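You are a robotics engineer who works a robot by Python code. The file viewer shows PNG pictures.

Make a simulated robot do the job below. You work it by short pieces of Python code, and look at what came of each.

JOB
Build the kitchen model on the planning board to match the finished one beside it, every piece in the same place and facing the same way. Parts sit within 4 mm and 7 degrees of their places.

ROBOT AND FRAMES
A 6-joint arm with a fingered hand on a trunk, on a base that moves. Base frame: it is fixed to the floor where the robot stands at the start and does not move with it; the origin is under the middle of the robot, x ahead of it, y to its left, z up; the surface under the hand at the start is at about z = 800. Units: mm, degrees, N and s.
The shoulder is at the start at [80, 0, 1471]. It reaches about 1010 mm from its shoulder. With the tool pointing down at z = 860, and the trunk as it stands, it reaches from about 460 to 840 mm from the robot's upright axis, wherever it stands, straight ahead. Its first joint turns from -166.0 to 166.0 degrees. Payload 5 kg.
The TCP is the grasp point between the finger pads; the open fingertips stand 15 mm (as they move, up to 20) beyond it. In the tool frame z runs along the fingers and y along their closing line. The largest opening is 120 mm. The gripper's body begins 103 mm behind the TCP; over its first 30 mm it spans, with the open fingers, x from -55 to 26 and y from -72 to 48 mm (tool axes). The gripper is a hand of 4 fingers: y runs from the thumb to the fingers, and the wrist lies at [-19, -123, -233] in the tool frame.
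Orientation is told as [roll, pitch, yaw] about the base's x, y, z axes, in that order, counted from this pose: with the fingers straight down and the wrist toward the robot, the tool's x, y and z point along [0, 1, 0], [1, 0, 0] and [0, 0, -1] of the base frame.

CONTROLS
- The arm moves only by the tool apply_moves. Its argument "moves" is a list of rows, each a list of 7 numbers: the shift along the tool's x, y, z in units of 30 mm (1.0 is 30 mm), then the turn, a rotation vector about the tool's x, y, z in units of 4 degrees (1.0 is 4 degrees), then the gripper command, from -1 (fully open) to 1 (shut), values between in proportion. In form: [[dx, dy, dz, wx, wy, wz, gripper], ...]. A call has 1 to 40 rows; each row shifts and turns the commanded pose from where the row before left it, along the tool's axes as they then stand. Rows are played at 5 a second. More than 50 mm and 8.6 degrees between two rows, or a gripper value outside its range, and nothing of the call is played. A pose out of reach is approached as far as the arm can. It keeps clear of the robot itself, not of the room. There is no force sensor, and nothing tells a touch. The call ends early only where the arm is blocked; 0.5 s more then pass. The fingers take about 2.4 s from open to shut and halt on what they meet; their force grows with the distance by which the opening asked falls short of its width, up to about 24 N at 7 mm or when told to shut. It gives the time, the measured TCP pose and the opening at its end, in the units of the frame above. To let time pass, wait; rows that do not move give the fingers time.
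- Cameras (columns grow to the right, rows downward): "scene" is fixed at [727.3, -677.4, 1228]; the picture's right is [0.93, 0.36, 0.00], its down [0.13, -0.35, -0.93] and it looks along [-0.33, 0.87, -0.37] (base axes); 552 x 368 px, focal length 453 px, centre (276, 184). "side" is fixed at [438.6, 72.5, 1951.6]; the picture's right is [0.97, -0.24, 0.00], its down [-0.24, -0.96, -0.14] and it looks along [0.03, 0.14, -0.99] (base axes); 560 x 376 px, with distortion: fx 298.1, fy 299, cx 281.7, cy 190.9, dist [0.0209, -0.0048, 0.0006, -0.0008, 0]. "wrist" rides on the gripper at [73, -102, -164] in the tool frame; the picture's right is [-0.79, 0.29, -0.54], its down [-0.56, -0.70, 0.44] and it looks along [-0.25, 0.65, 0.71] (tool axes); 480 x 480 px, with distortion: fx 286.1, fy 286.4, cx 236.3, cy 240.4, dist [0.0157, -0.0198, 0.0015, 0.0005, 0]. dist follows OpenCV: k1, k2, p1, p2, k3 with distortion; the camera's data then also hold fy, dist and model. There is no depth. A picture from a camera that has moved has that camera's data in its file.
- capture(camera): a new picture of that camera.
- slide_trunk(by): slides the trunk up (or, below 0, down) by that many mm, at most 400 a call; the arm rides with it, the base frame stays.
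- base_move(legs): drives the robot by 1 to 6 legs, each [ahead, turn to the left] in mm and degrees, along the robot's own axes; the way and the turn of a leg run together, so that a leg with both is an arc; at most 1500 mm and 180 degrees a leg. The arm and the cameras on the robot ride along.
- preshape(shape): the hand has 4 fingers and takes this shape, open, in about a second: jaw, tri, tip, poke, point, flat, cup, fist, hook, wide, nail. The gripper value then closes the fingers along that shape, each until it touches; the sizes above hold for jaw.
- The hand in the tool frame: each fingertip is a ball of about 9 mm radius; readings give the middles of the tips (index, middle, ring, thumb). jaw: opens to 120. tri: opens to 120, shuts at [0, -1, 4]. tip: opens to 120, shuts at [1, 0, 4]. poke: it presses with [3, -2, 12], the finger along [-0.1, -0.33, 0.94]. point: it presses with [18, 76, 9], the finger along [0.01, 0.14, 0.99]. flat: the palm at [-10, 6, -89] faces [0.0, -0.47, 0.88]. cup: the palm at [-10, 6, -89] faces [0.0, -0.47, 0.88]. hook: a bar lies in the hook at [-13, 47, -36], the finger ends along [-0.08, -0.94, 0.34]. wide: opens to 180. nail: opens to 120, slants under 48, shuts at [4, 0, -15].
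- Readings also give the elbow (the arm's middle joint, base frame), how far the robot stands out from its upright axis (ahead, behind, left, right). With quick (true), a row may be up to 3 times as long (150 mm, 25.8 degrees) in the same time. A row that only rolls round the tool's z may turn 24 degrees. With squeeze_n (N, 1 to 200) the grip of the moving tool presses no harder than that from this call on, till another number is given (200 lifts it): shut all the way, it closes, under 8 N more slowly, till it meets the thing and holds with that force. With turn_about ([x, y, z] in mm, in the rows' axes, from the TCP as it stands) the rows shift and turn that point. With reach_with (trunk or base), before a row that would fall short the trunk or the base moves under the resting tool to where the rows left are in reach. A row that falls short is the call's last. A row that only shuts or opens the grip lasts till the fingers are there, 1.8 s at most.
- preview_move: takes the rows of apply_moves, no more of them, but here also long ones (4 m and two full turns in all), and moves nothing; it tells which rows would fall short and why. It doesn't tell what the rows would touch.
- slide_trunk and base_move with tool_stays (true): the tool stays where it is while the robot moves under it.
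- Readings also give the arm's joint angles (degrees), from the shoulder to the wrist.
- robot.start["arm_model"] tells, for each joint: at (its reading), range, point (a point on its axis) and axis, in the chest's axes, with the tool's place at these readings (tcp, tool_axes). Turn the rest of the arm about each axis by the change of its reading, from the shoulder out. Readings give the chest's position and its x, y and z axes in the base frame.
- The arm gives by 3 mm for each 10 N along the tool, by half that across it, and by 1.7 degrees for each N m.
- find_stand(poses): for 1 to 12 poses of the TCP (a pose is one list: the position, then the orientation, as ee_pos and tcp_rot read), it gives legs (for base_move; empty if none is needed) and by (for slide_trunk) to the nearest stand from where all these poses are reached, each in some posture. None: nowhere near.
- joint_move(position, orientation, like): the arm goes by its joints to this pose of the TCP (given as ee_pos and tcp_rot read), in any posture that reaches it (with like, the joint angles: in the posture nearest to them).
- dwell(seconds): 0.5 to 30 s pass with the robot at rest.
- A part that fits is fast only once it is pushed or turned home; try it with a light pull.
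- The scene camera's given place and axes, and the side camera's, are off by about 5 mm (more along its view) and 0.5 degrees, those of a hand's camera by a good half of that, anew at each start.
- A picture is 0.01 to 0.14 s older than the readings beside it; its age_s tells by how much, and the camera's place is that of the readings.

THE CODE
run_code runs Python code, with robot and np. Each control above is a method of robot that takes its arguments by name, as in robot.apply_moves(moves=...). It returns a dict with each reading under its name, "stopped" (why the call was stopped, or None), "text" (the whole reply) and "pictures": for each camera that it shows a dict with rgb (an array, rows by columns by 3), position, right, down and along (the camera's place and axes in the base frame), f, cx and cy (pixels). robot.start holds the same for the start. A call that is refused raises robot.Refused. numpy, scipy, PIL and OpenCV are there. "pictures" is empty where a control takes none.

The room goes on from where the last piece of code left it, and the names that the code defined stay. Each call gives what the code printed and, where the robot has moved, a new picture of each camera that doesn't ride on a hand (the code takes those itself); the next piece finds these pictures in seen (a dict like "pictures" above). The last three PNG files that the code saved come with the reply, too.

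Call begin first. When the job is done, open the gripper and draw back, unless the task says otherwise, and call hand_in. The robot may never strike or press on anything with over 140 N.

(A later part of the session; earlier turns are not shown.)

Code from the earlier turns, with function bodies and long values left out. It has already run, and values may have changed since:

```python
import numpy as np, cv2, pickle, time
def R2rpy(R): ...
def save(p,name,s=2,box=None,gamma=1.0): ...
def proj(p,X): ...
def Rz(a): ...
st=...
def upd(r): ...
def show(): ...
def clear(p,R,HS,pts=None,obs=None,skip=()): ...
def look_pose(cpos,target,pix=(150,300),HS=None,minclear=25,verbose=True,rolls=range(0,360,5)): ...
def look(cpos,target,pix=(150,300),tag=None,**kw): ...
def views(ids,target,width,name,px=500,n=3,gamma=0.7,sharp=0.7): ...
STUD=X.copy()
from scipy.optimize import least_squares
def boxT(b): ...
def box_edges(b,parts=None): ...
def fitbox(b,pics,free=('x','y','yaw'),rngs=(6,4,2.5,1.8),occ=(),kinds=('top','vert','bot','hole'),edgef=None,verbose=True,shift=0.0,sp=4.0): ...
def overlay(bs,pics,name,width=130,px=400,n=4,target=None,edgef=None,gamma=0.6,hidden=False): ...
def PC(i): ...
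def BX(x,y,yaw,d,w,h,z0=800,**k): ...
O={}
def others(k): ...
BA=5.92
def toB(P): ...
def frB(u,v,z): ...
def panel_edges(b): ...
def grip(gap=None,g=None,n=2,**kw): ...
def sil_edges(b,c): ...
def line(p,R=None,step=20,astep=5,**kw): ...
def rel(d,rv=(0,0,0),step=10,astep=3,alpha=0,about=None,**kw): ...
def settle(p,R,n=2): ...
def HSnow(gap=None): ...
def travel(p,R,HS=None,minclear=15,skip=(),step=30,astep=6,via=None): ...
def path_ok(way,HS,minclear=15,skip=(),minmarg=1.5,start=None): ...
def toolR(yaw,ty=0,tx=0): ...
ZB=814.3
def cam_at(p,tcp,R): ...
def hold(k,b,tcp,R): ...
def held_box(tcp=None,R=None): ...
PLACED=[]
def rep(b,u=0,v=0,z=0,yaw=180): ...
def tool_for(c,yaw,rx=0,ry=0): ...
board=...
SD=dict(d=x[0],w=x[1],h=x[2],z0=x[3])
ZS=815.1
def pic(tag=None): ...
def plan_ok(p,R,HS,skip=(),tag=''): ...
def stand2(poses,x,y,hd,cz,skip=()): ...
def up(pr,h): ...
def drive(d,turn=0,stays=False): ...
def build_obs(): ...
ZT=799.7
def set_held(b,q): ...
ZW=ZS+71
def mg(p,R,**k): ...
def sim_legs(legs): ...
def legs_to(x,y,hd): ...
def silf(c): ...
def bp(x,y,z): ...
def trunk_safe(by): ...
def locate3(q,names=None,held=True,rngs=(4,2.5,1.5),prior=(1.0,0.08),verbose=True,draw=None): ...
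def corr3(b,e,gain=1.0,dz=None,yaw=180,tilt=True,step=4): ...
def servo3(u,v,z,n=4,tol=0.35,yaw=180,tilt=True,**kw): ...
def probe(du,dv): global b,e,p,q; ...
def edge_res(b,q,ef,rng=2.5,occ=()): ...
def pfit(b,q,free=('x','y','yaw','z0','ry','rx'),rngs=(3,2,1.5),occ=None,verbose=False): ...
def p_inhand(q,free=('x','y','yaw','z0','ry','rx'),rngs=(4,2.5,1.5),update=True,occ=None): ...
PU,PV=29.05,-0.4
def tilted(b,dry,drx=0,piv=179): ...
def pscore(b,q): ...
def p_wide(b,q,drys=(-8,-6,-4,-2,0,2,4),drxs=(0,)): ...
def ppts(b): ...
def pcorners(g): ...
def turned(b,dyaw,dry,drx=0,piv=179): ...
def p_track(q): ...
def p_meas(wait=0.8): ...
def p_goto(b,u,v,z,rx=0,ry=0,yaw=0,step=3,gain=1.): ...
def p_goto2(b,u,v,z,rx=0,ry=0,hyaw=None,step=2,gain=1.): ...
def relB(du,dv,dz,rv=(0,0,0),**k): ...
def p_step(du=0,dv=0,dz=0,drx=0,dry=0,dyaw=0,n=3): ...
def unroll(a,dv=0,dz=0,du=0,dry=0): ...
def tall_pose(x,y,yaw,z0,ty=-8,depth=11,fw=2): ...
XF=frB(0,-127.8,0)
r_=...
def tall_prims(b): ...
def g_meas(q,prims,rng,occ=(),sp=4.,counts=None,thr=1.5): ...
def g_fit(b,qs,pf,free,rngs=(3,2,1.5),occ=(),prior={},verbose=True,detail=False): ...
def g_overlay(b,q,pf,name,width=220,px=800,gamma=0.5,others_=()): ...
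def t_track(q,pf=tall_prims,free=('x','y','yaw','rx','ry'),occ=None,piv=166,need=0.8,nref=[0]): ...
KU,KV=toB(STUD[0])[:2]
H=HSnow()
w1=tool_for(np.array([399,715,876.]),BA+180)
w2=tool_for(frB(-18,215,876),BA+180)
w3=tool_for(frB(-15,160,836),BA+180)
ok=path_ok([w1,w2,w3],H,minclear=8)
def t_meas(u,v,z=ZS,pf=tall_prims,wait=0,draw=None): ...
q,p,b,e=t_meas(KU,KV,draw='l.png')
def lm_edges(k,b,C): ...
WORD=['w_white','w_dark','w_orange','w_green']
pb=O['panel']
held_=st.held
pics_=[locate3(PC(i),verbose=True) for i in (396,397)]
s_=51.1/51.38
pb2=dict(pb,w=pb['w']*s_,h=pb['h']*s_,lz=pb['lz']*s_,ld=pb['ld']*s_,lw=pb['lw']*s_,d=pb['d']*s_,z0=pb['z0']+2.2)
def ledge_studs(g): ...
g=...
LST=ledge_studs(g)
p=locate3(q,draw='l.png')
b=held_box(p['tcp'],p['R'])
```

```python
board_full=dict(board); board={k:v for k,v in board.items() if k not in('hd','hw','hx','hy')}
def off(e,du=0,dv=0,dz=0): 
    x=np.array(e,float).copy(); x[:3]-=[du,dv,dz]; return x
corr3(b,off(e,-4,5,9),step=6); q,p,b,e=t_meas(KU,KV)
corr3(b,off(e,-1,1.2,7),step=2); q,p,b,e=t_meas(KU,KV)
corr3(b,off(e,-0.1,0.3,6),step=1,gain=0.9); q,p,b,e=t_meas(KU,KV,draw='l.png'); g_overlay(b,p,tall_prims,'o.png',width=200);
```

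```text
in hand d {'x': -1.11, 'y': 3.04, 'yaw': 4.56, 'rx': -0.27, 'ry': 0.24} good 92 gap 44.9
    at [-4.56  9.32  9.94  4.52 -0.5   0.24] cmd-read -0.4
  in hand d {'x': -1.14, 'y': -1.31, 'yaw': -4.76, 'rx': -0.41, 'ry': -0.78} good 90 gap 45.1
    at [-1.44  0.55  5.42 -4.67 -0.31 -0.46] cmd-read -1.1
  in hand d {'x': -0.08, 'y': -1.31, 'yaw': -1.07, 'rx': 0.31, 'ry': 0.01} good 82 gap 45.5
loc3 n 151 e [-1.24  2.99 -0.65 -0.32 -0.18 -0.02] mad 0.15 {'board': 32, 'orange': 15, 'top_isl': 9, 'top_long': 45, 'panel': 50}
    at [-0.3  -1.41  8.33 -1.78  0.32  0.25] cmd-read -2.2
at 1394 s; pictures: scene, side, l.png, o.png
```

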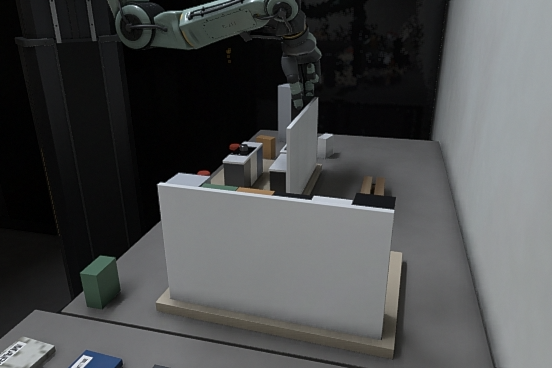

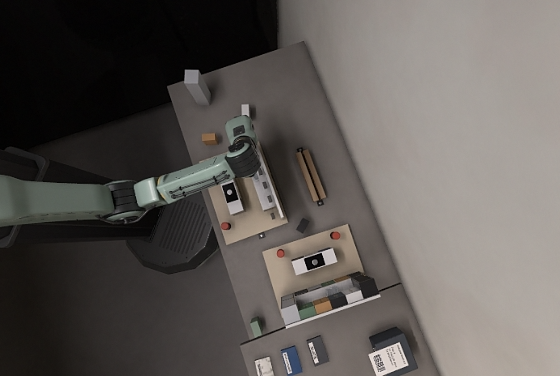

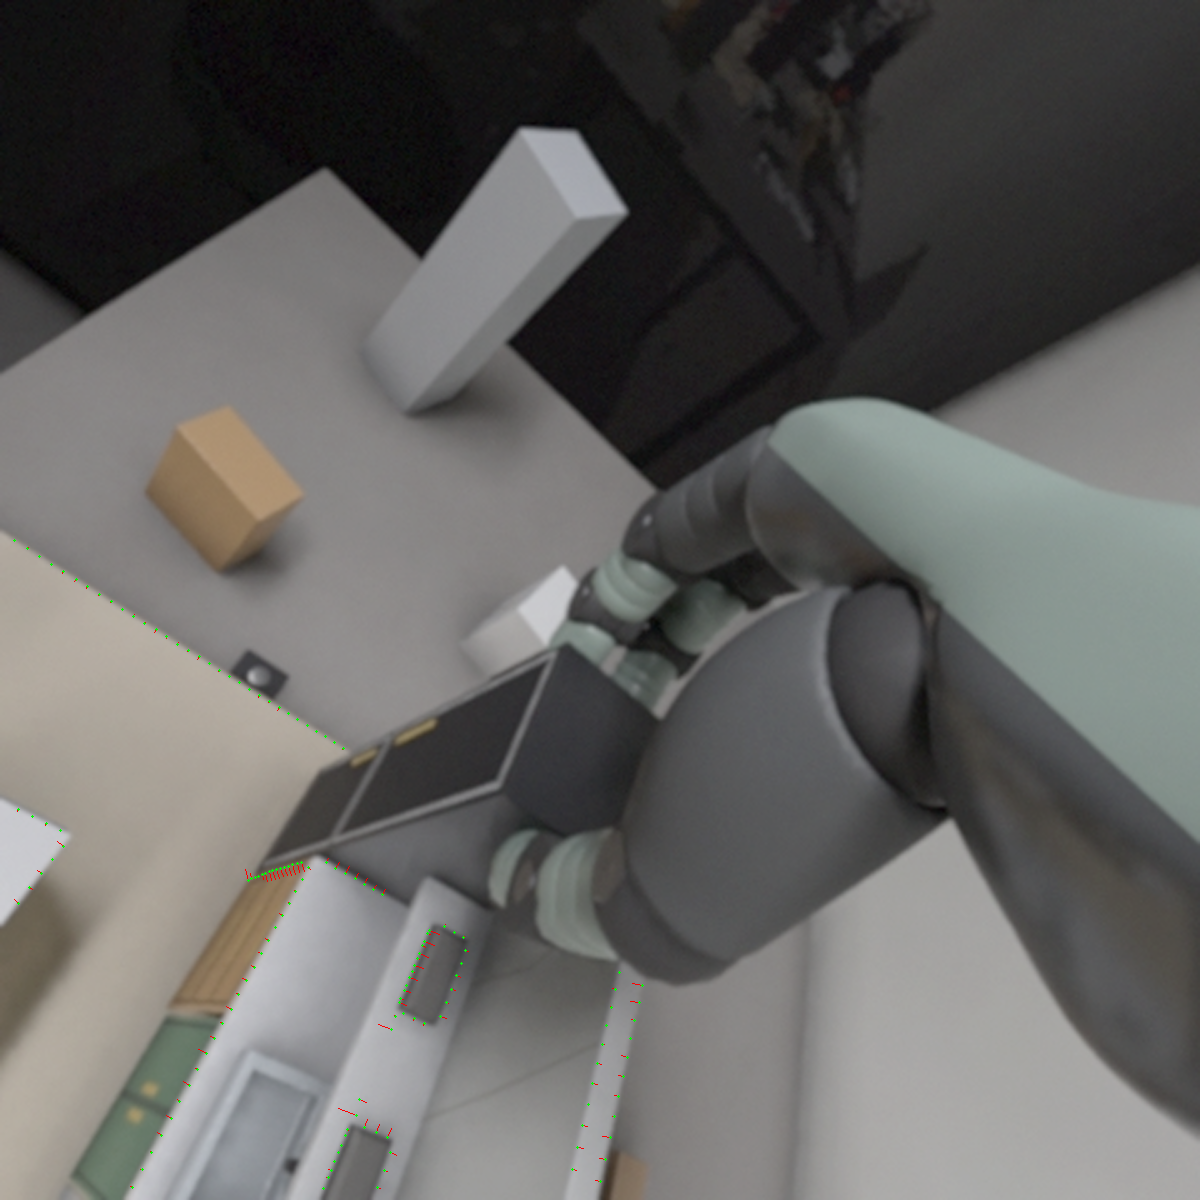

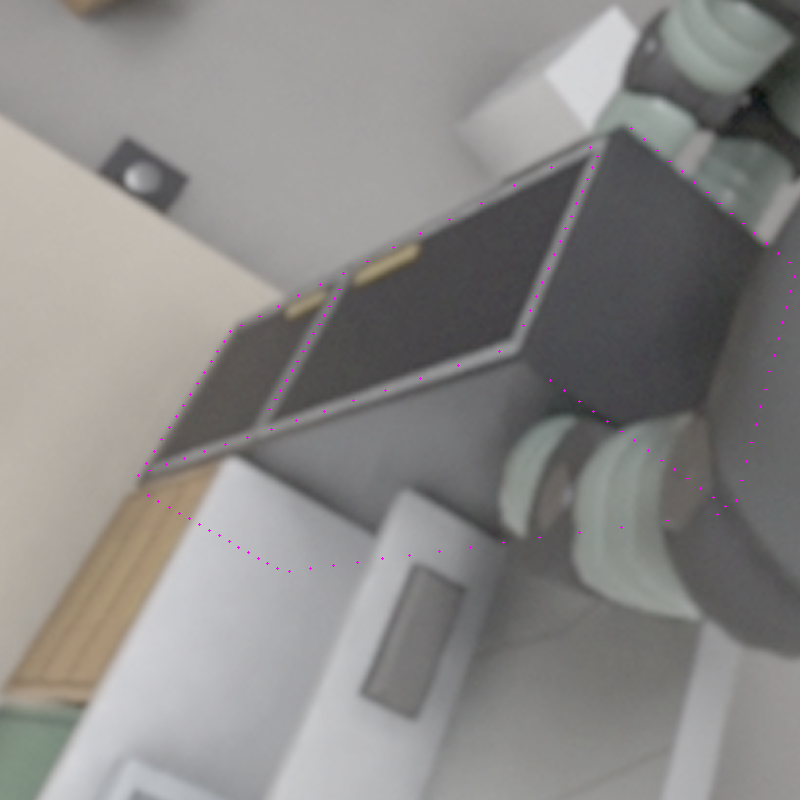

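```python
n_=len(st.pics); qg=PC(n_-4); print([ (i,st.pics[i]['tcp'].round().tolist()) for i in range(n_-5,n_)])
def piv_fit(hb,q,pf,piv=166,sig=(0.4,0.4,0.25,0.8,1.5,1.5),occ=None,rngs=(3,2,1.5),x0=None,detail=False):
    oc=list(O.values()) if occ is None else occ; x=np.zeros(6) if x0 is None else np.array(x0,float)
    def mk(x):
        b=turned(hb,x[3],x[5],x[4],piv); b.update(x=b['x']+x[0],y=b['y']+x[1],z0=b['z0']+x[2]); return b
    for rng in rngs:
        M=g_meas(q,pf(mk(x)),rng,oc); U=np.array([m[2] for m in M]); N=np.array([m[3] for m in M]); W=np.array([m[4] for m in M]); js=np.array([m[0] for m in M])
        def res_(x):
            Pm=pf(mk(x)); P=np.array([Pm[m[0]][1]+(Pm[m[0]][2]-Pm[m[0]][1])*m[1] for m in M]); return ((proj(q,P)-U)*N).sum(1)
        x=least_squares(lambda x:np.r_[res_(x)*W,x/np.array(sig)*0.5],x,loss='soft_l1',f_scale=.35).x
    r=res_(x); b=mk(x); b['_n']=int((abs(r)<.5).sum())
    if detail: print('   ',x.round(2),b['_n'],{int(j):(int((js==j).sum()),round(float(np.median(r[js==j])),2)) for j in np.unique(js)})
    return b,x
hb=held_box(qg['tcp'],qg['R'])
cands=[piv_fit(hb,qg,tall_prims,sig=(3,3,0.05,6,3,3),rngs=(5,3,2,1.5),x0=(0,0,0,dy,0,0),detail=True)[0] for dy in (0,2,-2)]
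g=max(cands,key=lambda b:b['_n']); set_held(g,qg); REF=dict(st.held); Rb,c=boxT(g); print('pivot in tool',((c+Rb@np.array([0,0,166.])-qg['tcp'])@qg['R']).round(2))
for i in range(n_-3,n_):
    qq=PC(i); g,x=piv_fit(held_box(qq['tcp'],qq['R']),qq,tall_prims,detail=True); pp=locate3(qq,verbose=False); set_held(g,qq); print(rep(held_box(pp['tcp'],pp['R']),KU,KV,ZS)); st.held=dict(REF)
g_overlay(g,qq,tall_prims,'o.png',width=200);
```

```text
[(404, [400.0, 724.0, 1003.0]), (405, [375.0, 425.0, 1007.0]), (406, [389.0, 400.0, 995.0]), (407, [394.0, 393.0, 992.0]), (408, [393.0, 394.0, 995.0])]
    [ 0.34  0.43 -0.    1.25  0.3   0.61] 105 {0: (39, 0.01), 1: (15, -0.12), 2: (8, -0.05), 3: (7, -0.1), 4: (18, 0.17), 6: (9, -0.08), 7: (1, 0.79), 8: (4, 0.2), 9: (10, 0.0)}
    [ 0.34  0.43 -0.    1.25  0.3   0.61] 105 {0: (39, 0.01), 1: (15, -0.12), 2: (8, -0.04), 3: (7, -0.1), 4: (18, 0.17), 6: (9, -0.07), 7: (1, 0.79), 8: (4, 0.2), 9: (10, 0.0)}
    [ 0.34  0.43 -0.    1.25  0.3   0.61] 106 {0: (39, 0.01), 1: (15, -0.12), 2: (8, -0.05), 3: (7, -0.1), 4: (18, 0.17), 6: (9, -0.08), 7: (1, 0.8), 8: (4, 0.19), 9: (10, -0.0)}
pivot in tool [-2.03 -1.28  5.06]
    [-0.02 -0.   -0.02 -0.07  0.1  -0.06] 86 {0: (39, 0.01), 1: (10, -0.23), 2: (8, -0.03), 3: (7, -0.08), 4: (5, 0.22), 6: (9, -0.09), 7: (1, 1.2), 9: (10, -0.01)}
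[-3.96  5.86 10.01 -0.14 -0.15 -0.01]
    [-0.17 -0.01 -0.02 -0.18 -0.64 -0.61] 89 {0: (39, 0.01), 1: (15, -0.13), 2: (8, -0.06), 3: (7, -0.08), 4: (1, 0.39), 6: (9, -0.12), 7: (1, 0.86), 9: (10, -0.01)}
[-1.43  0.53  5.43 -4.68 -0.32 -0.47]
    [-0.3  -0.31 -0.09 -1.21 -0.3  -0.62] 77 {0: (27, 0.0), 1: (15, -0.12), 2: (8, -0.19), 3: (7, -0.1), 4: (4, -0.41), 6: (9, -0.1), 7: (1, -0.42), 9: (9, 0.01)}
[-0.31 -1.41  8.25 -1.73  0.35  0.21]
at 1394 s; pictures: o.png
```

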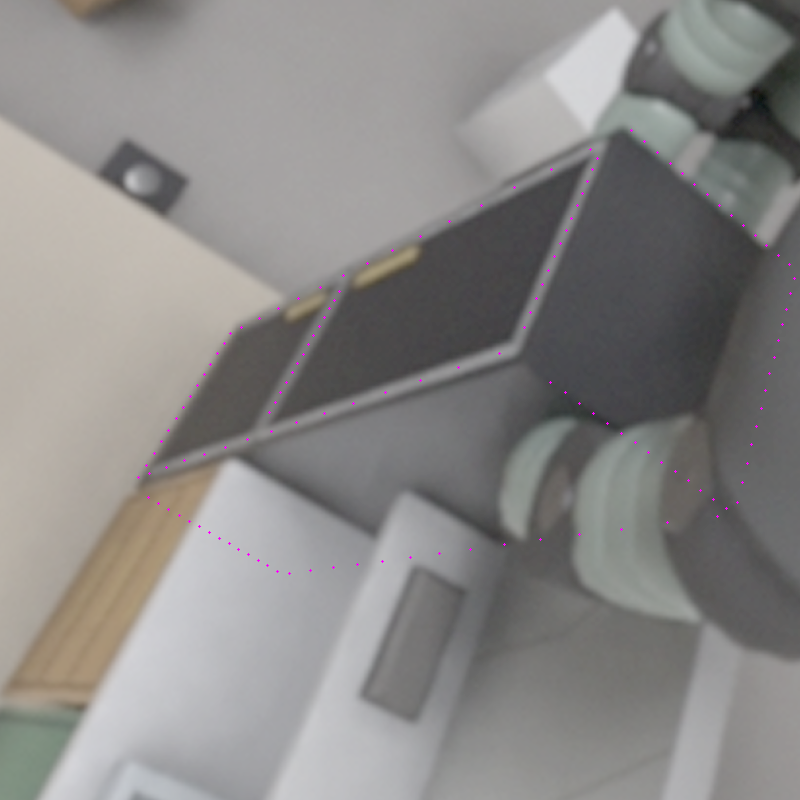

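```python
def t_meas(u,v,z=ZS,pf=tall_prims,wait=0,draw=None,piv=166,sig=(0.4,0.4,0.25,0.8,1.5,1.5),occ=None):
    if wait: upd(robot.dwell(seconds=wait))
    q=pic(); st.held=dict(REF); g,x=piv_fit(held_box(q['tcp'],q['R']),q,pf,piv,sig,occ=occ,rngs=(4,2.5,1.5)); set_held(g,q)
    p=locate3(q,verbose=bool(draw),draw=draw); b=held_box(p['tcp'],p['R']); e=np.array(rep(b,u,v,z)); print('  in hand',x.round(2),g['_n'],'at',e,'cmd-read %.1f'%(st.cp[2]-q['tcp'][2]),q['gap']); return q,p,b,e
relB(-0.5,2.2,0.5,step=1); q,p,b,e=t_meas(KU,KV)
for i in range(3):
    corr3(b,off(e,-0.1,0.3,6),step=1,gain=0.85); q,p,b,e=t_meas(KU,KV)
    if abs(e[0]+0.1)<0.35 and abs(e[1]-0.3)<0.35 and np.abs(e[3:]).max()<0.6: break
f_=fitbox(O['top_long'],[p],free=('x','y'),edgef=silf(p['position']),occ=[b,O['sink'],O['panel']],verbose=False); print('worktop',rep(f_,0,0,ZW))
```

```text
in hand [ 0.16 -0.08 -0.01  0.04 -0.19 -0.28] 72 at [ 0.15  0.45  8.65 -0.47  0.47  0.55] cmd-read -1.8 45.5
  in hand [ 0.15 -0.07 -0.01  0.06 -0.2  -0.1 ] 79 at [0.41 0.33 6.44 0.06 0.07 0.17] cmd-read -1.2 45.5
  in hand [ 0.13 -0.07 -0.02  0.54 -0.61 -0.17] 70 at [-0.71  1.25  5.76  0.56 -0.33  0.08] cmd-read -0.2 45.5
  in hand [ 0.05 -0.06 -0.04 -0.15 -0.19 -0.11] 73 at [-0.58 -0.24  6.45 -0.58 -0.22  0.1 ] cmd-read -0.4 45.6
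worktop [-0.29 -0.92  0.   -0.2   0.    0.  ]
at 1399 s; pictures: scene, side
```

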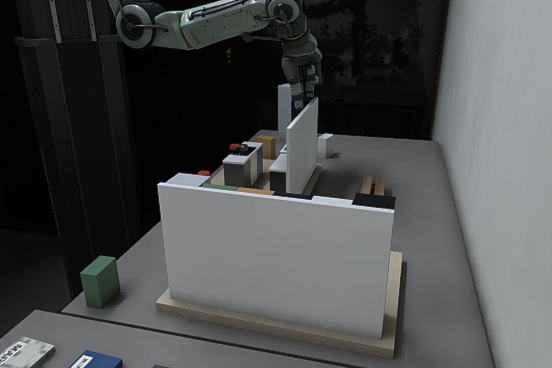

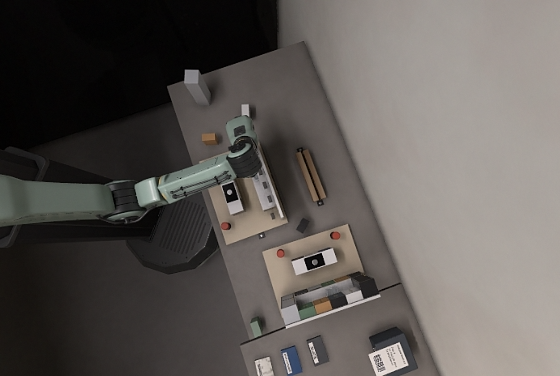

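```python
O['top_long'].update(x=f_['x'],y=f_['y'])
for dz in (-2.6,-2.0,-2.0,-1.2):
    x=off(e,0,0.2,0); relB(-x[0]*0.5*(e[2]>3.3),-x[1]*0.5*(e[2]>3.3),dz,step=1); q,p,b,e=t_meas(KU,KV)
    if e[2]<0.4 or st.cp[2]-q['tcp'][2]<-2.6: break
```

```text
in hand [ 0.11 -0.43 -0.02  0.83 -2.13 -0.34] 51 at [-0.24  5.54  2.19  0.28 -1.9  -0.26] cmd-read 0.1 45.6
  in hand [ 0.08 -0.19 -0.02 -0.33 -0.08 -0.47] 79 at [-0.04  0.22  0.09 -0.85  0.07 -0.38] cmd-read -1.3 45.6
at 1401 s; pictures: scene, side
```

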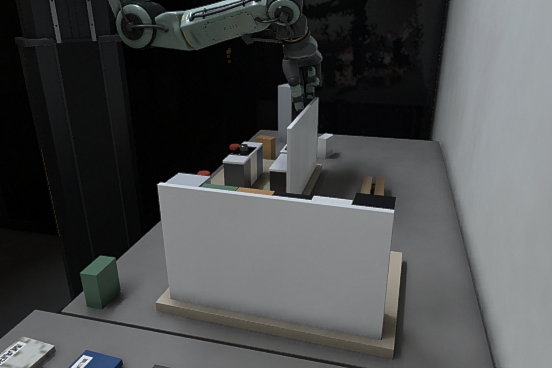

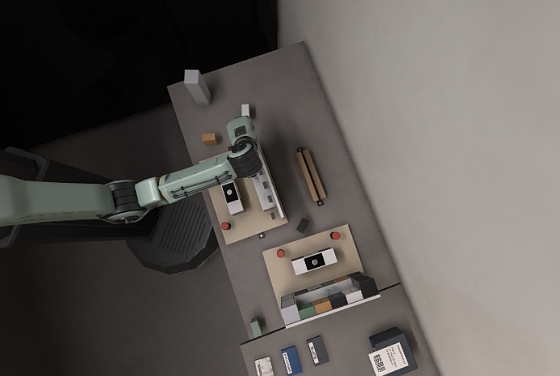

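```python
relB(0,0,-1.0,step=1); q,p,b,e=t_meas(KU,KV); relB(0,0,1.5,step=1)
hb=dict(b); grip(52,n=3); grip(60); st.held=None
X=frB(KU,KV,0); O['tallK']=dict(hb,x=X[0],y=X[1],yaw=BA+180,z0=ZS,rx=0.,ry=0.); build_obs()
qa=pic(); rel([0,0,14],step=5); relB(-6,0,30,step=10); qb=pic(); show()
ps_=[locate3(qa),locate3(qb)]
for pp in ps_:
    f_=g_fit(O['tallK'],[pp],tall_prims,('x','y','yaw','z0','rx','ry'),occ=others('tallK'),prior=dict(yaw=1.,rx=1.,ry=1.),detail=True); print(rep(f_,KU,KV,ZS))
g_overlay(O['tallK'],ps_[1],tall_prims,'o.png',width=200);
r=robot.capture(camera='side'); save(r['pictures']['side'],'s.png',8,box=(195,115,305,245),gamma=0.7)
```

```text
in hand [ 0.1  -0.09  0.02  0.06 -0.36 -0.54] 79 at [-0.09  1.3  -0.17 -0.45 -0.2  -0.46] cmd-read -2.1 45.6
t 1408.4 p [387.5, 393.9, 1031.1] rot [-7.6, -0.8, 95.1] gap 58.6 q [-34.5, 16.4, 0.0, 95.6, 39.2, -102.6, -82.7] base [-161.1, 289.3, -32.0] chestz 1551.0
loc3 n 148 e [-2.14  1.84 -0.22 -0.34 -0.06 -0.1 ] mad 0.19 {'board': 32, 'orange': 16, 'top_isl': 9, 'top_long': 45, 'panel': 46}
loc3 n 163 e [-0.29  2.91  0.17 -0.34 -0.   -0.12] mad 0.15 {'board': 32, 'orange': 14, 'top_isl': 10, 'top_long': 42, 'panel': 65}
{'x': 394.4, 'y': 395.92, 'yaw': 185.33, 'z0': 815.99, 'rx': 0.43, 'ry': 0.01} n [86] good 83 mad 0.05
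    {0: (39, -0.01), 1: (10, -0.22), 2: (8, -0.05), 3: (7, -0.09), 6: (9, -0.09), 7: (3, -0.91), 9: (10, 0.0)}
[-0.27 -0.34  0.89 -0.59  0.43  0.01]
{'x': 394.23, 'y': 395.75, 'yaw': 185.15, 'z0': 816.7, 'rx': 0.32, 'ry': -0.01} n [93] good 91 mad 0.06
    {0: (38, 0.03), 1: (10, -0.14), 2: (8, -0.01), 3: (7, -0.04), 4: (7, 0.02), 6: (10, -0.04), 7: (3, 0.18), 9: (10, -0.03)}
[-0.45 -0.49  1.6  -0.77  0.32 -0.01]
at 1408 s; pictures: scene, side, o.png, s.png
```

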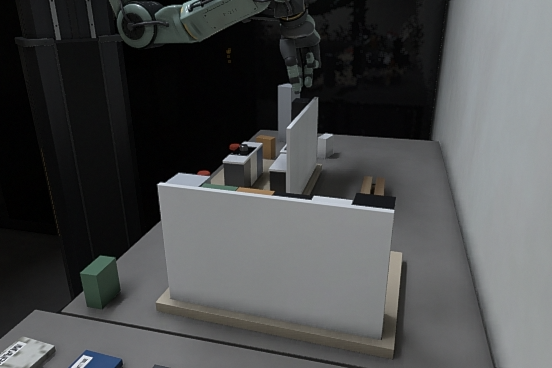

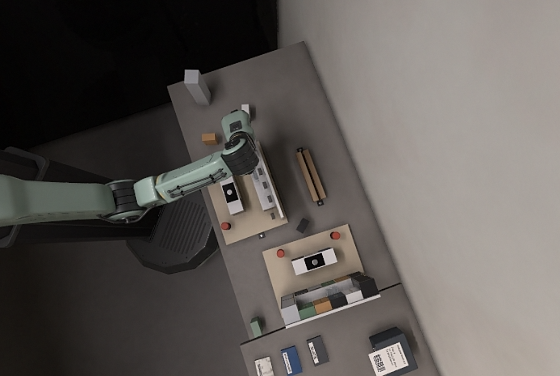

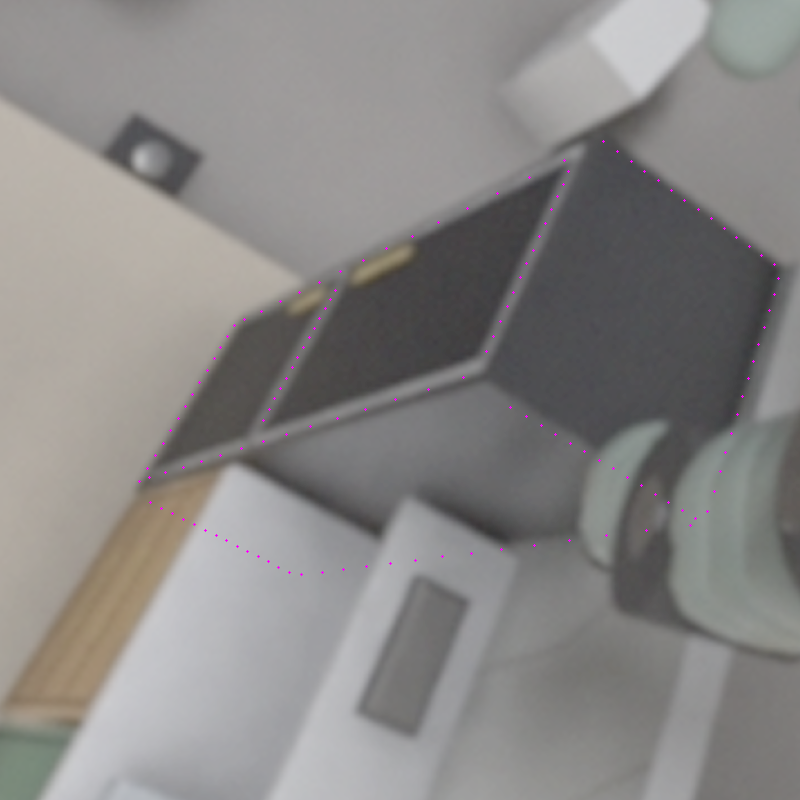

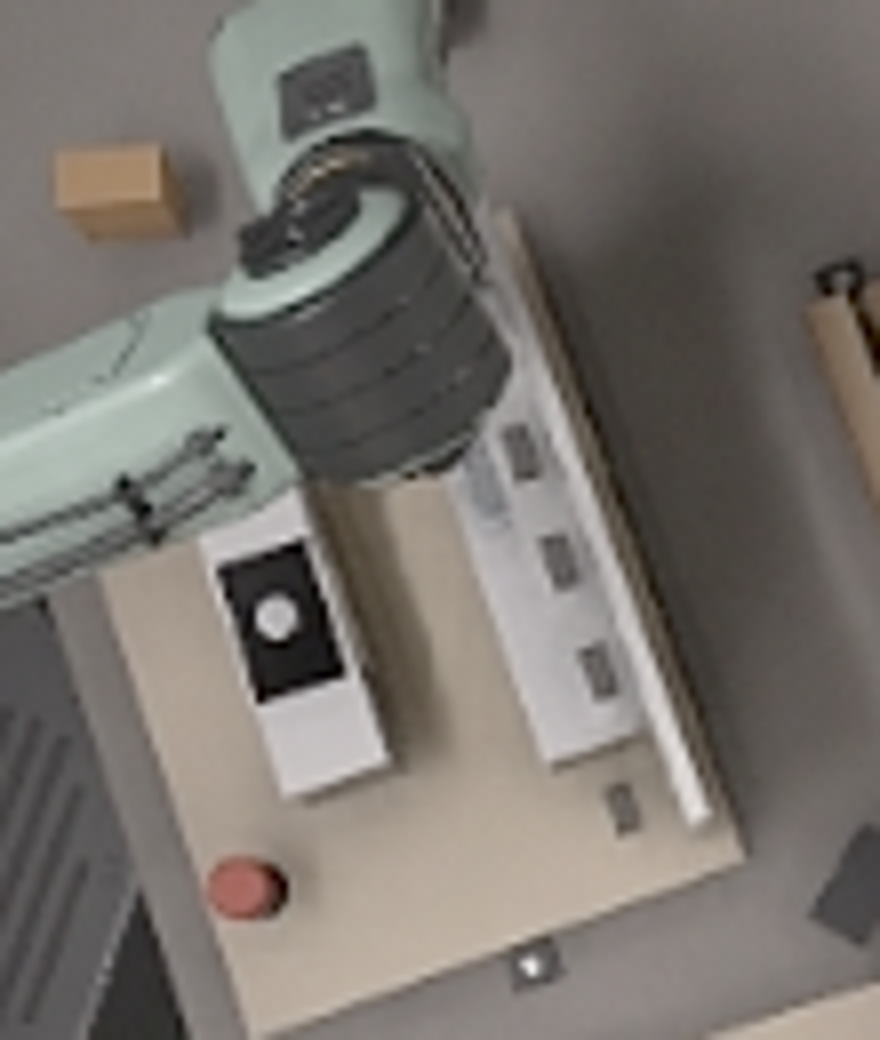

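```python
PLACED.append('tallK')
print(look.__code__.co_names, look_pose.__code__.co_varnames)
def find_view(target,cands,H=None,minclear=25,pix=(130,280)):
    H=HSnow() if H is None else H; out=[]
    for p_,R_ in cands:
        cam=cam_at(qa,p_,R_); uv=np.ravel(proj(cam,target)); d=target-cam['position']
        if d@cam['along']<0 or not(40<uv[0]<200 and 60<uv[1]<430): continue
        c=clear(p_,R_,H)[0]
        if c<minclear: continue
        m=mg(p_,R_)
        if m<6: continue
        out.append((round(float(np.degrees(np.arcsin(-d[2]/np.linalg.norm(d))))),round(float(np.linalg.norm(d))),round(c),round(m),uv.round().tolist(),p_,R_))
    out.sort(key=lambda t:t[0]+t[1]*0.08); return out
tg=frB(-10,150,816)
cands=[(frB(u,v,z),toolR(yaw,ty,tx)) for u in (-120,-70) for v in (250,300) for z in (880,910) for yaw in (-30,-10,10) for ty in (-30,-15,0) for tx in (-30,-15,0)]
V=find_view(tg,cands)
for v_ in V[:5]: print(v_[:5],toB(v_[5]).round(),R2rpy(v_[6]).round())
```

```text
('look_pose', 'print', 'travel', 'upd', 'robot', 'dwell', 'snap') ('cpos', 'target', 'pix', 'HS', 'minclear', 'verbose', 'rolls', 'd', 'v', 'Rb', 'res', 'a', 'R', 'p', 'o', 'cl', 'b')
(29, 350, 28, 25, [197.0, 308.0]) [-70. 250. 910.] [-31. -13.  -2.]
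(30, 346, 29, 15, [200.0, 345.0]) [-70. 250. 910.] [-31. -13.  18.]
at 1408 s; pictures: none, as the robot has not moved
```

```python
p_,R_=frB(-100,290,925),toolR(-2,-30,-15); print(clear(p_,R_,HSnow()),mg(p_,R_))
travel(p_,R_,minclear=18); qv=pic(); pv=locate3(qv,draw='l.png')
f_=fitbox(O['tallK'],[pv],free=('x','y','z0'),kinds=('top','vert','bot'),occ=others('tallK'),edgef=lambda b:sil_edges(b,pv['position']),verbose=False); print(rep(f_,KU,KV,ZS))
overlay([O['tallK'],O['orange']],[pv],'o.png',width=110,px=800,n=1,target=frB(-10,135,830)); views([qv['id']],frB(-10,135,830),110,'v.png',px=800,n=1)
```

```text
(np.float64(30.865908883449954), 'fridge') 23.07011450100834
loc3 n 238 e [-0.5  -0.52  0.15  0.08 -0.19  0.13] mad 0.30 {'board': 36, 'blue': 33, 'top_isl': 66, 'oven': 16, 'top_long': 5, 'panel': 42, 'tallK': 40}
[-0.01  0.82 -0.4   0.    0.    0.  ]
at 1414 s; pictures: scene, side, l.png, o.png, v.png
```

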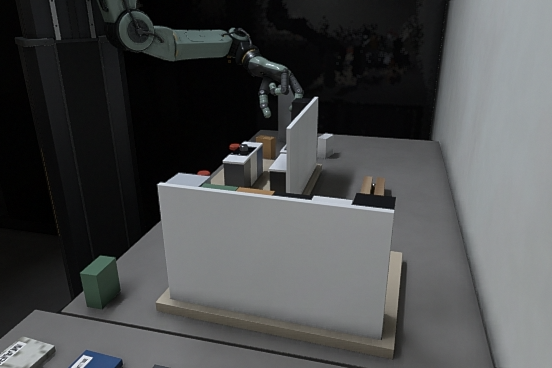

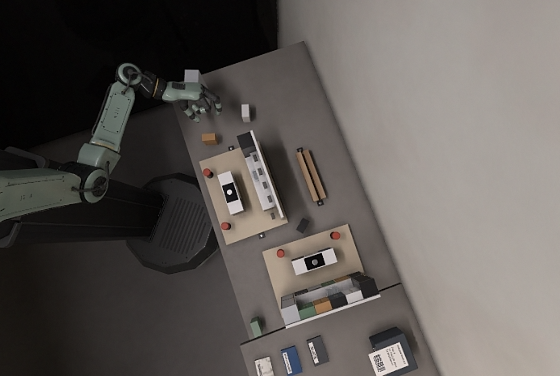

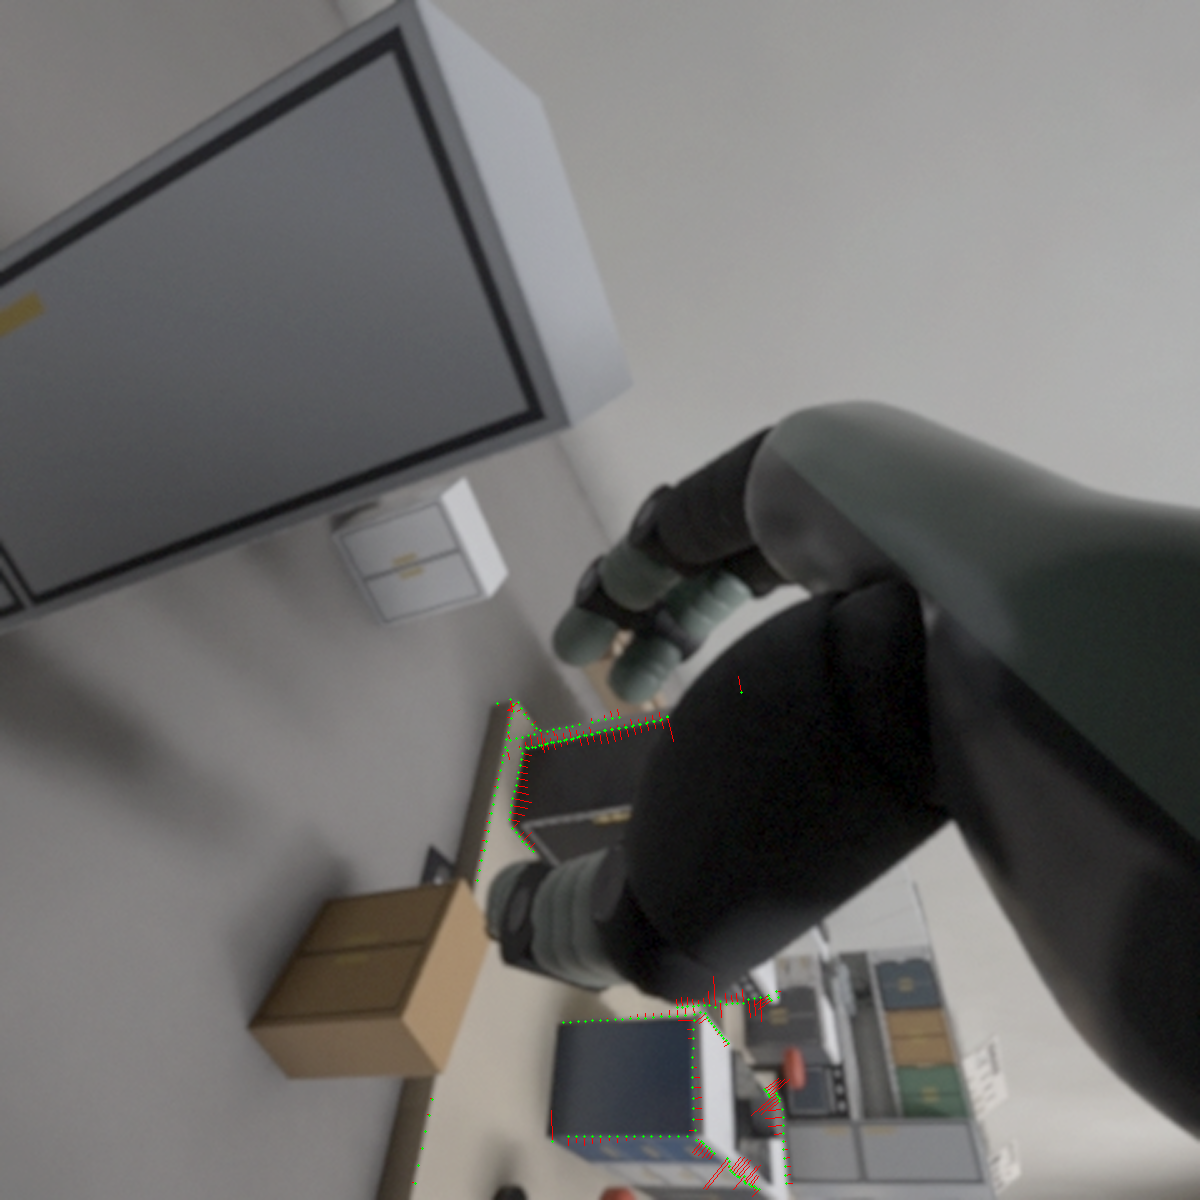

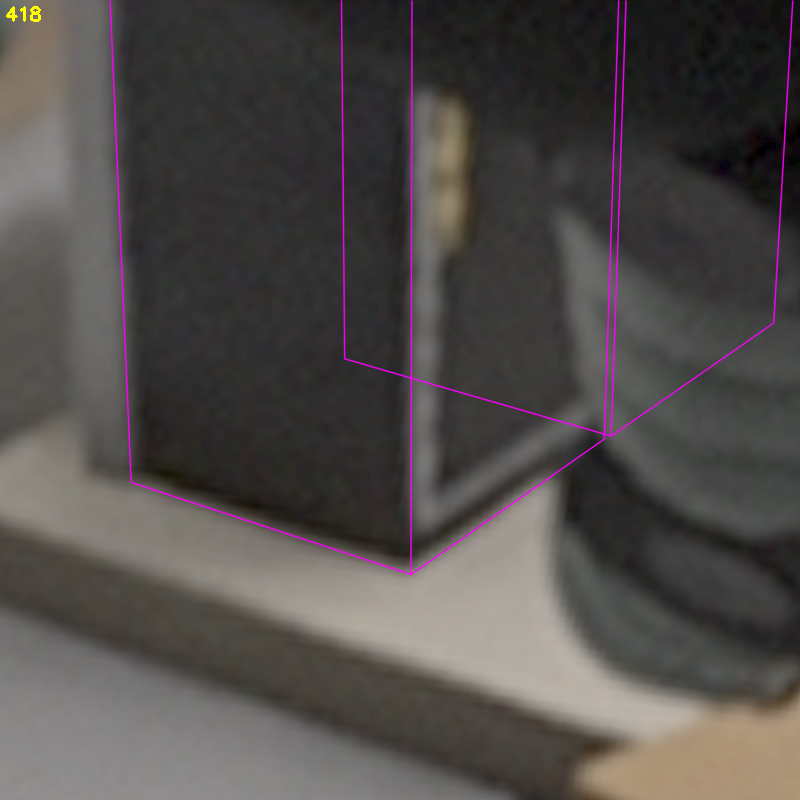

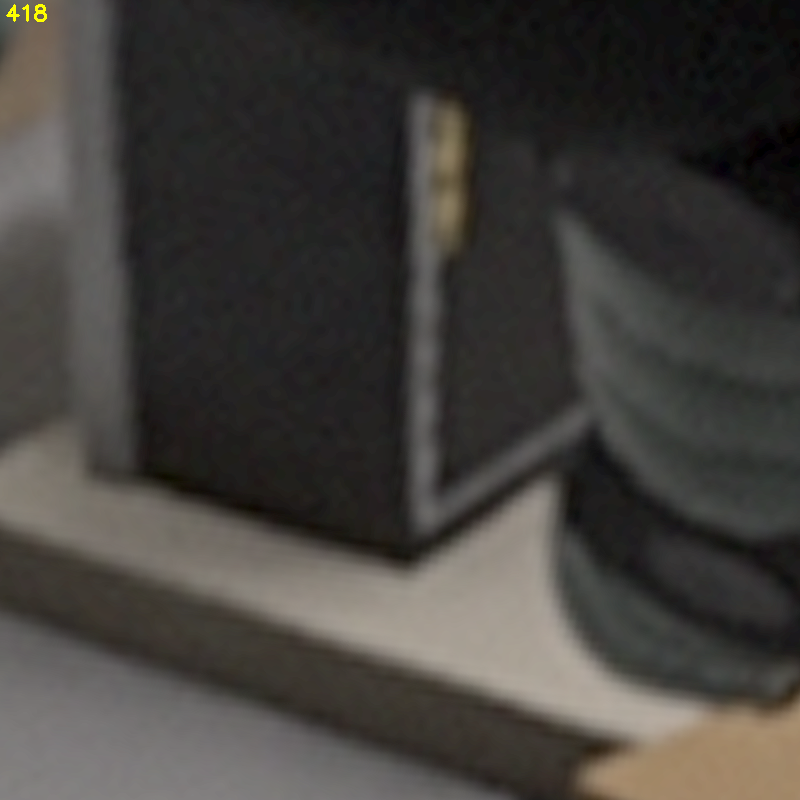

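```python
travel(frB(-110,200,1060),toolR(20,-10,0),minclear=20)
pf=tall_pose(O['fridge']['x'],O['fridge']['y'],O['fridge']['yaw'],ZT,ty=-6,fw=1); qf=tall_pose(XF[0],XF[1],BA+180,ZS,ty=-6,fw=1)
PS=up(pf,60)+up(qf,25)+[(qf[0]+Rz(BA)@np.array([-20,-35,25.]),qf[1])]
for xy in ((-229,331),(-200,313),(-230,270),(-230,220),(-200,200),(-250,200),(-280,200)):
    print(xy,[[None if (r_:=stand2(PS,xy[0],xy[1],hd,cz)) is None else round(r_[0]) for cz in (1555,1530)] for hd in (-32,0,25,50)])
```

```text
(-229, 331) [[10, 6], [10, 6], [None, 11], [None, None]]
(-200, 313) [[5, 2], [4, 1], [7, 3], [None, 10]]
(-230, 270) [[9, 6], [8, 4], [10, 6], [None, 9]]
(-230, 220) [[9, 6], [7, 4], [9, 5], [13, 9]]
(-200, 200) [[7, 4], [4, 1], [4, 1], [7, 4]]
(-250, 200) [[12, 9], [10, 7], [11, 8], [6, 12]]
(-280, 200) [[17, 13], [15, 11], [8, 13], [None, None]]
at 1415 s; pictures: scene, side
```

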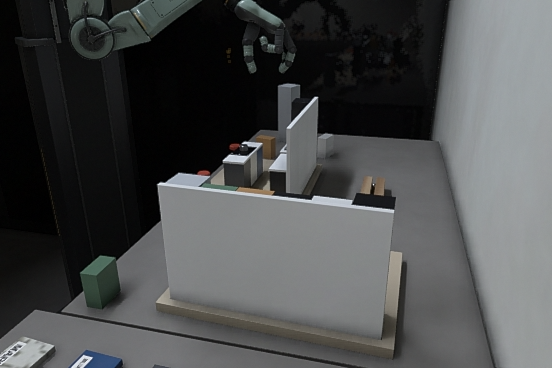

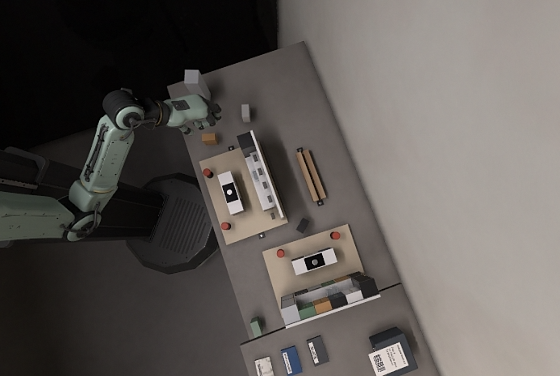

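```python
print(sim_legs([(-80,0)])); drive(-80); grip(62); H=HSnow()
pg,Rg=pf
travel(pg+Rg@np.array([15,-30,0.])+[0,0,55],Rg,minclear=14); qa=pic()
travel(pg+[0,0,35],Rg,minclear=6,step=12); settle(pg+[0,0,35],Rg); qb=pic(); show()
def fr_prims(b):
    Rb,c=boxT(b); d,w,h=b['d']/2,b['w']/2,b['h']; W=lambda *x:c+Rb@np.array(x,float)
    return tall_prims(b)+[('edge',W(d,-w,4),W(d,-w,h-4),0)][:0]
fr=dict(O['fridge'],h=177.,ri=3.13,rt=3.73,rm=74.1,rf=0.2,pol=-1,rx=0.,ry=0.)
for qq in (qa,qb): f_=g_fit(fr,[qq],fr_prims,('x','y','yaw'),rngs=(5,3,2,1.5),detail=True); f2_=g_fit(f_,[qq],fr_prims,('x','y','yaw','ri','rt','rm','h'),rngs=(3,2,1.5),detail=True)
g_overlay(f_,qb,fr_prims,'o.png',width=190);
```

```text
((np.float64(82.71800920483547), 'tallK'), np.float64(682.6461015782629), (array([-229.,  332.]), np.float64(-32.0)))
t 1418.2 p [209.2, 500.0, 1061.8] rot [-9.9, -0.3, 20.2] gap 58.5 q [-69.0, -5.0, 0.0, 127.4, -17.9, -88.0, 8.5] base [-232.6, 326.5, -31.8] chestz 1552.8
t 1425.4 p [263.7, 671.8, 1006.1] rot [-6.0, 0.0, 75.1] gap 60.6 q [-66.3, 14.1, 0.0, 94.6, 19.8, -76.7, -41.8] base [-232.6, 326.5, -31.8] chestz 1552.5
{'x': 262.87, 'y': 669.07, 'yaw': 165.42} n [159] good 156 mad 0.11
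    {0: (40, -0.01), 1: (39, -0.09), 2: (8, 0.14), 3: (7, -0.36), 4: (25, 0.01), 5: (7, 0.05), 6: (10, 0.01), 7: (5, 0.2), 8: (9, -0.46), 9: (9, -0.52)}
{'x': 262.9, 'y': 669.09, 'yaw': 165.59, 'ri': 3.28, 'rt': 3.43, 'rm': 72.57, 'h': 176.96} n [159] good 157 mad 0.09
    {0: (40, -0.02), 1: (39, -0.05), 2: (8, -0.01), 3: (7, 0.02), 4: (25, -0.01), 5: (7, 0.07), 6: (10, 0.0), 7: (5, 0.26), 8: (9, -0.42), 9: (9, -0.54)}
{'x': 264.14, 'y': 668.94, 'yaw': 165.47} n [160] good 154 mad 0.14
    {0: (40, -0.02), 1: (39, 0.12), 2: (8, 0.43), 3: (7, -0.36), 4: (30, -0.17), 5: (4, 0.44), 6: (9, -0.28), 7: (4, 0.13), 8: (10, -0.17), 9: (9, -0.63)}
{'x': 263.86, 'y': 668.76, 'yaw': 165.41, 'ri': 3.07, 'rt': 3.01, 'rm': 73.54, 'h': 177.76} n [161] good 161 mad 0.07
    {0: (40, -0.01), 1: (39, 0.02), 2: (8, 0.01), 3: (7, -0.03), 4: (31, -0.06), 5: (4, 0.16), 6: (9, -0.02), 7: (4, 0.21), 8: (10, -0.39), 9: (9, -0.47)}
at 1425 s; pictures: scene, side, o.png
```

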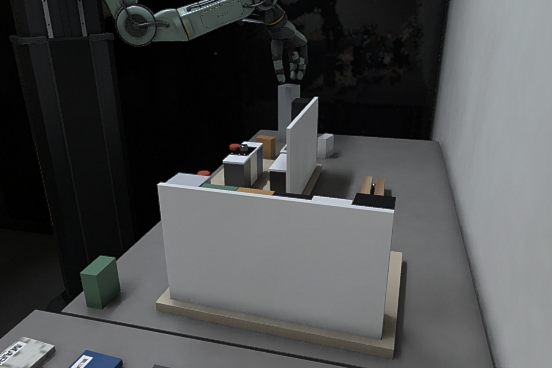

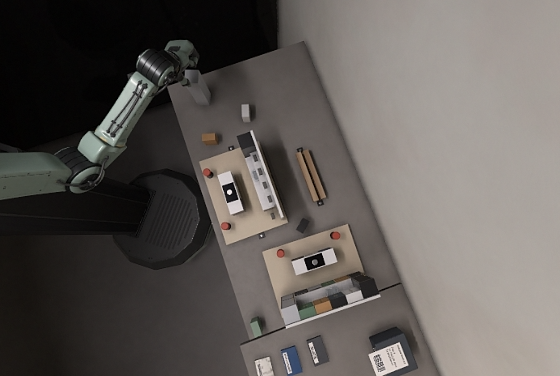

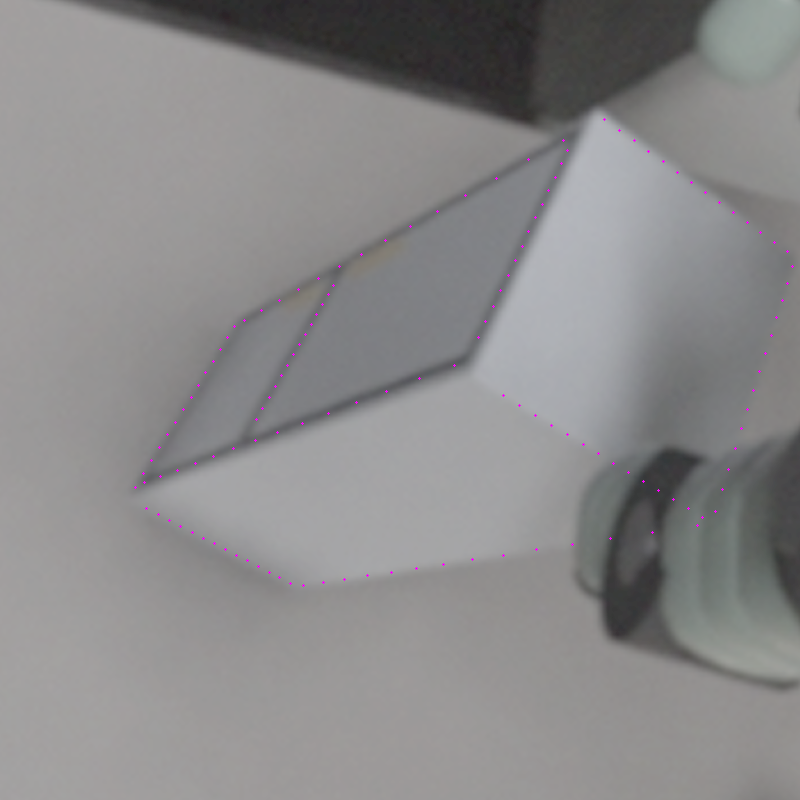

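```python
def fr_prims(b):
    Rb,c=boxT(b); d,w,h=b['d']/2,b['w']/2,b['h']; W=lambda *x:c+Rb@np.array(x,float); P=tall_prims(b)
    P[9]=('ridge',W(d+.2,-w+7,b.get('rb',3.3)),W(d+.2,w-7,b.get('rb',3.3)),-1); return P
fr=dict(f_,ri=3.15,rt=3.3,rm=73.3,rb=3.3)
f_=g_fit(fr,[qb],fr_prims,('x','y','yaw','rb'),detail=True); f2_=g_fit(fr,[qa],fr_prims,('x','y','yaw','rb'),detail=True); fr=dict(f_,rb=(f_['rb']+f2_['rb'])/2); O['fridge']=fr; build_obs()
pg,Rg=tall_pose(fr['x'],fr['y'],fr['yaw'],ZT,ty=-6,depth=11,fw=0.8)
line(pg+[0,0,25],Rg); line(pg,Rg,step=6); settle(pg,Rg); q=pic(); f_=g_fit(fr,[q],fr_prims,('x','y','yaw'))
ct_=((np.array([f_['x'],f_['y'],ZT+177-11])-q['tcp'])@q['R']); print('top centre in tool',ct_.round(1)); assert abs(ct_[0])<3 and abs(ct_[1]+1)<2.5
grip(51,squeeze_n=200); grip(42.5,n=3); q=pic(); print(q['gap'],q['tips'])
f_=g_fit(f_,[q],fr_prims,('x','y','yaw','rx','ry'),detail=True)
hold('fridge',f_,q['tcp'],q['R']); build_obs()
rel([0,0,12],step=3); q=pic(); g,x=piv_fit(held_box(q['tcp'],q['R']),q,fr_prims,sig=(1,1,0.1,2,2,2),rngs=(4,2.5,1.5),detail=True); set_held(g,q)
rel([0,0,30],step=8); q=pic(); g,x=piv_fit(held_box(q['tcp'],q['R']),q,fr_prims,sig=(1,1,0.1,2,2,2),rngs=(4,2.5,1.5),detail=True); set_held(g,q)
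H=HSnow()
way=[tool_for(np.array([268,660,935.]),165),tool_for(frB(-90,230,935),140),tool_for(frB(-75,0,935),135),tool_for(frB(-60,-150,915),140),tool_for(frB(-50,-175,850),165),tool_for(frB(-15,-160,836),BA+180)]
for w in way: plan_ok(*w,H)
print(path_ok(way,H,minclear=8))
```

```text
{'x': 264.21, 'y': 668.96, 'yaw': 165.46, 'rb': 6.19} n [159] good 159 mad 0.13
    {0: (40, -0.01), 1: (39, 0.15), 2: (8, 0.12), 3: (7, -0.24), 4: (30, -0.17), 5: (4, 0.37), 6: (9, -0.24), 7: (4, 0.19), 8: (10, -0.15), 9: (8, -0.02)}
{'x': 262.91, 'y': 669.08, 'yaw': 165.42, 'rb': 6.51} n [157] good 155 mad 0.08
    {0: (40, -0.02), 1: (39, -0.07), 2: (8, -0.07), 3: (7, -0.16), 4: (25, 0.01), 5: (7, 0.02), 6: (10, 0.03), 7: (5, 0.23), 8: (9, -0.44), 9: (7, 0.0)}
{'x': 263.79, 'y': 668.92, 'yaw': 165.44} n [146] good 145 mad 0.14
top centre in tool [ 0.  -1.4  4.9]
45.4 [[10.5, 32.6, 5.1], [-10.9, 31.4, 4.9], [-33.7, -5.7, -77.5], [0.1, -32.8, 3.4]]
{'x': 264.08, 'y': 669.14, 'yaw': 165.28, 'rx': -0.11, 'ry': 0.17} n [149] good 148 mad 0.10
    {0: (40, -0.03), 1: (40, 0.02), 2: (8, 0.21), 3: (7, -0.17), 4: (25, -0.03), 6: (9, 0.13), 7: (2, -0.12), 8: (10, -0.1), 9: (8, -0.06)}
    [ 0.11  0.1  -0.02  0.24 -0.01 -0.03] 146 {0: (40, -0.04), 1: (39, 0.0), 2: (8, 0.21), 3: (7, -0.1), 4: (25, 0.05), 6: (9, 0.24), 7: (2, 0.02), 8: (10, 0.02), 9: (7, 0.09)}
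    [ 0.01  0.01 -0.04  0.03  0.04 -0.01] 147 {0: (40, -0.01), 1: (40, -0.0), 2: (8, 0.22), 3: (7, -0.11), 4: (25, 0.13), 6: (9, 0.27), 7: (2, 0.06), 8: (10, 0.11), 9: (8, 0.1)}
 clear 134.4 table marg 23.1
 clear 75.3 w_orange marg 20.9
 clear 28.0 pot marg 14.3
 clear 40.1 top_long marg 12.8
 clear 35.1 board marg 11.1
 clear 14.4 panel marg 11.5
(True, (14.4, 'panel'), np.float64(10.429354563606779))
at 1437 s; pictures: scene, side
```

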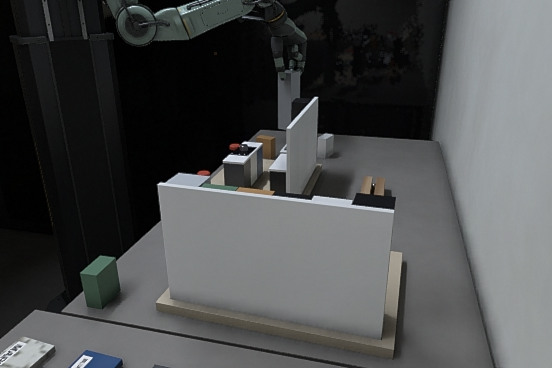

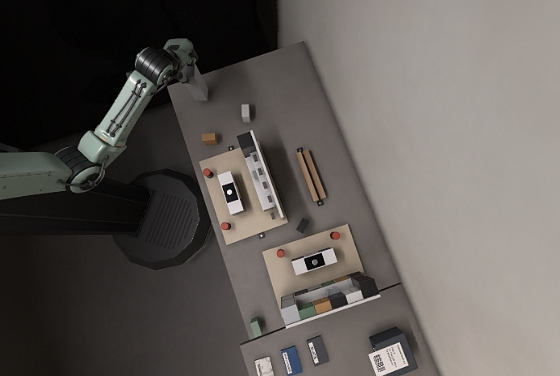

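```python
travel(*way[-1],via=way[:-1],minclear=8,step=18,astep=3); q=pic(); show()
g,x=piv_fit(held_box(q['tcp'],q['R']),q,fr_prims,sig=(1,1,0.1,2,2,2),rngs=(4,2.5,1.5),detail=True); set_held(g,q); REF=dict(st.held)
FU,FV=toB(STUD[5])[:2]; print(FU,FV)
p=locate3(q,draw='l.png'); b=held_box(p['tcp'],p['R']); e=np.array(rep(b,FU,FV,ZS)); print(e); g_overlay(b,p,fr_prims,'o.png',width=200);
```

```text
large err [-1.18 -0.82  3.59]
t 1450.0 p [409.8, 108.5, 1006.7] rot [-5.8, 0.4, 95.3] gap 45.2 q [-4.4, 44.6, 0.0, 43.8, 34.2, -103.4, -121.1] base [-232.6, 326.5, -31.8] chestz 1552.3
    [-0.24 -0.36 -0.1  -0.43  0.92  1.28] 142 {0: (40, 0.02), 1: (40, -0.11), 2: (8, 0.05), 3: (7, 0.04), 4: (24, 0.18), 6: (8, 0.38), 7: (2, -0.32), 8: (10, 0.17), 9: (7, 0.11)}
-0.03756709850914497 -127.778997659731
loc3 n 455 e [-0.34  0.23 -0.22  0.2  -0.    0.11] mad 0.20 {'board': 78, 'dark': 34, 'orange': 15, 'top_isl': 95, 'oven': 11, 'top_long': 63, 'panel': 69, 'tallK': 90}
[-12.38 -35.89  20.34  -0.53   0.97   1.15]
at 1450 s; pictures: scene, side, l.png, o.png
```

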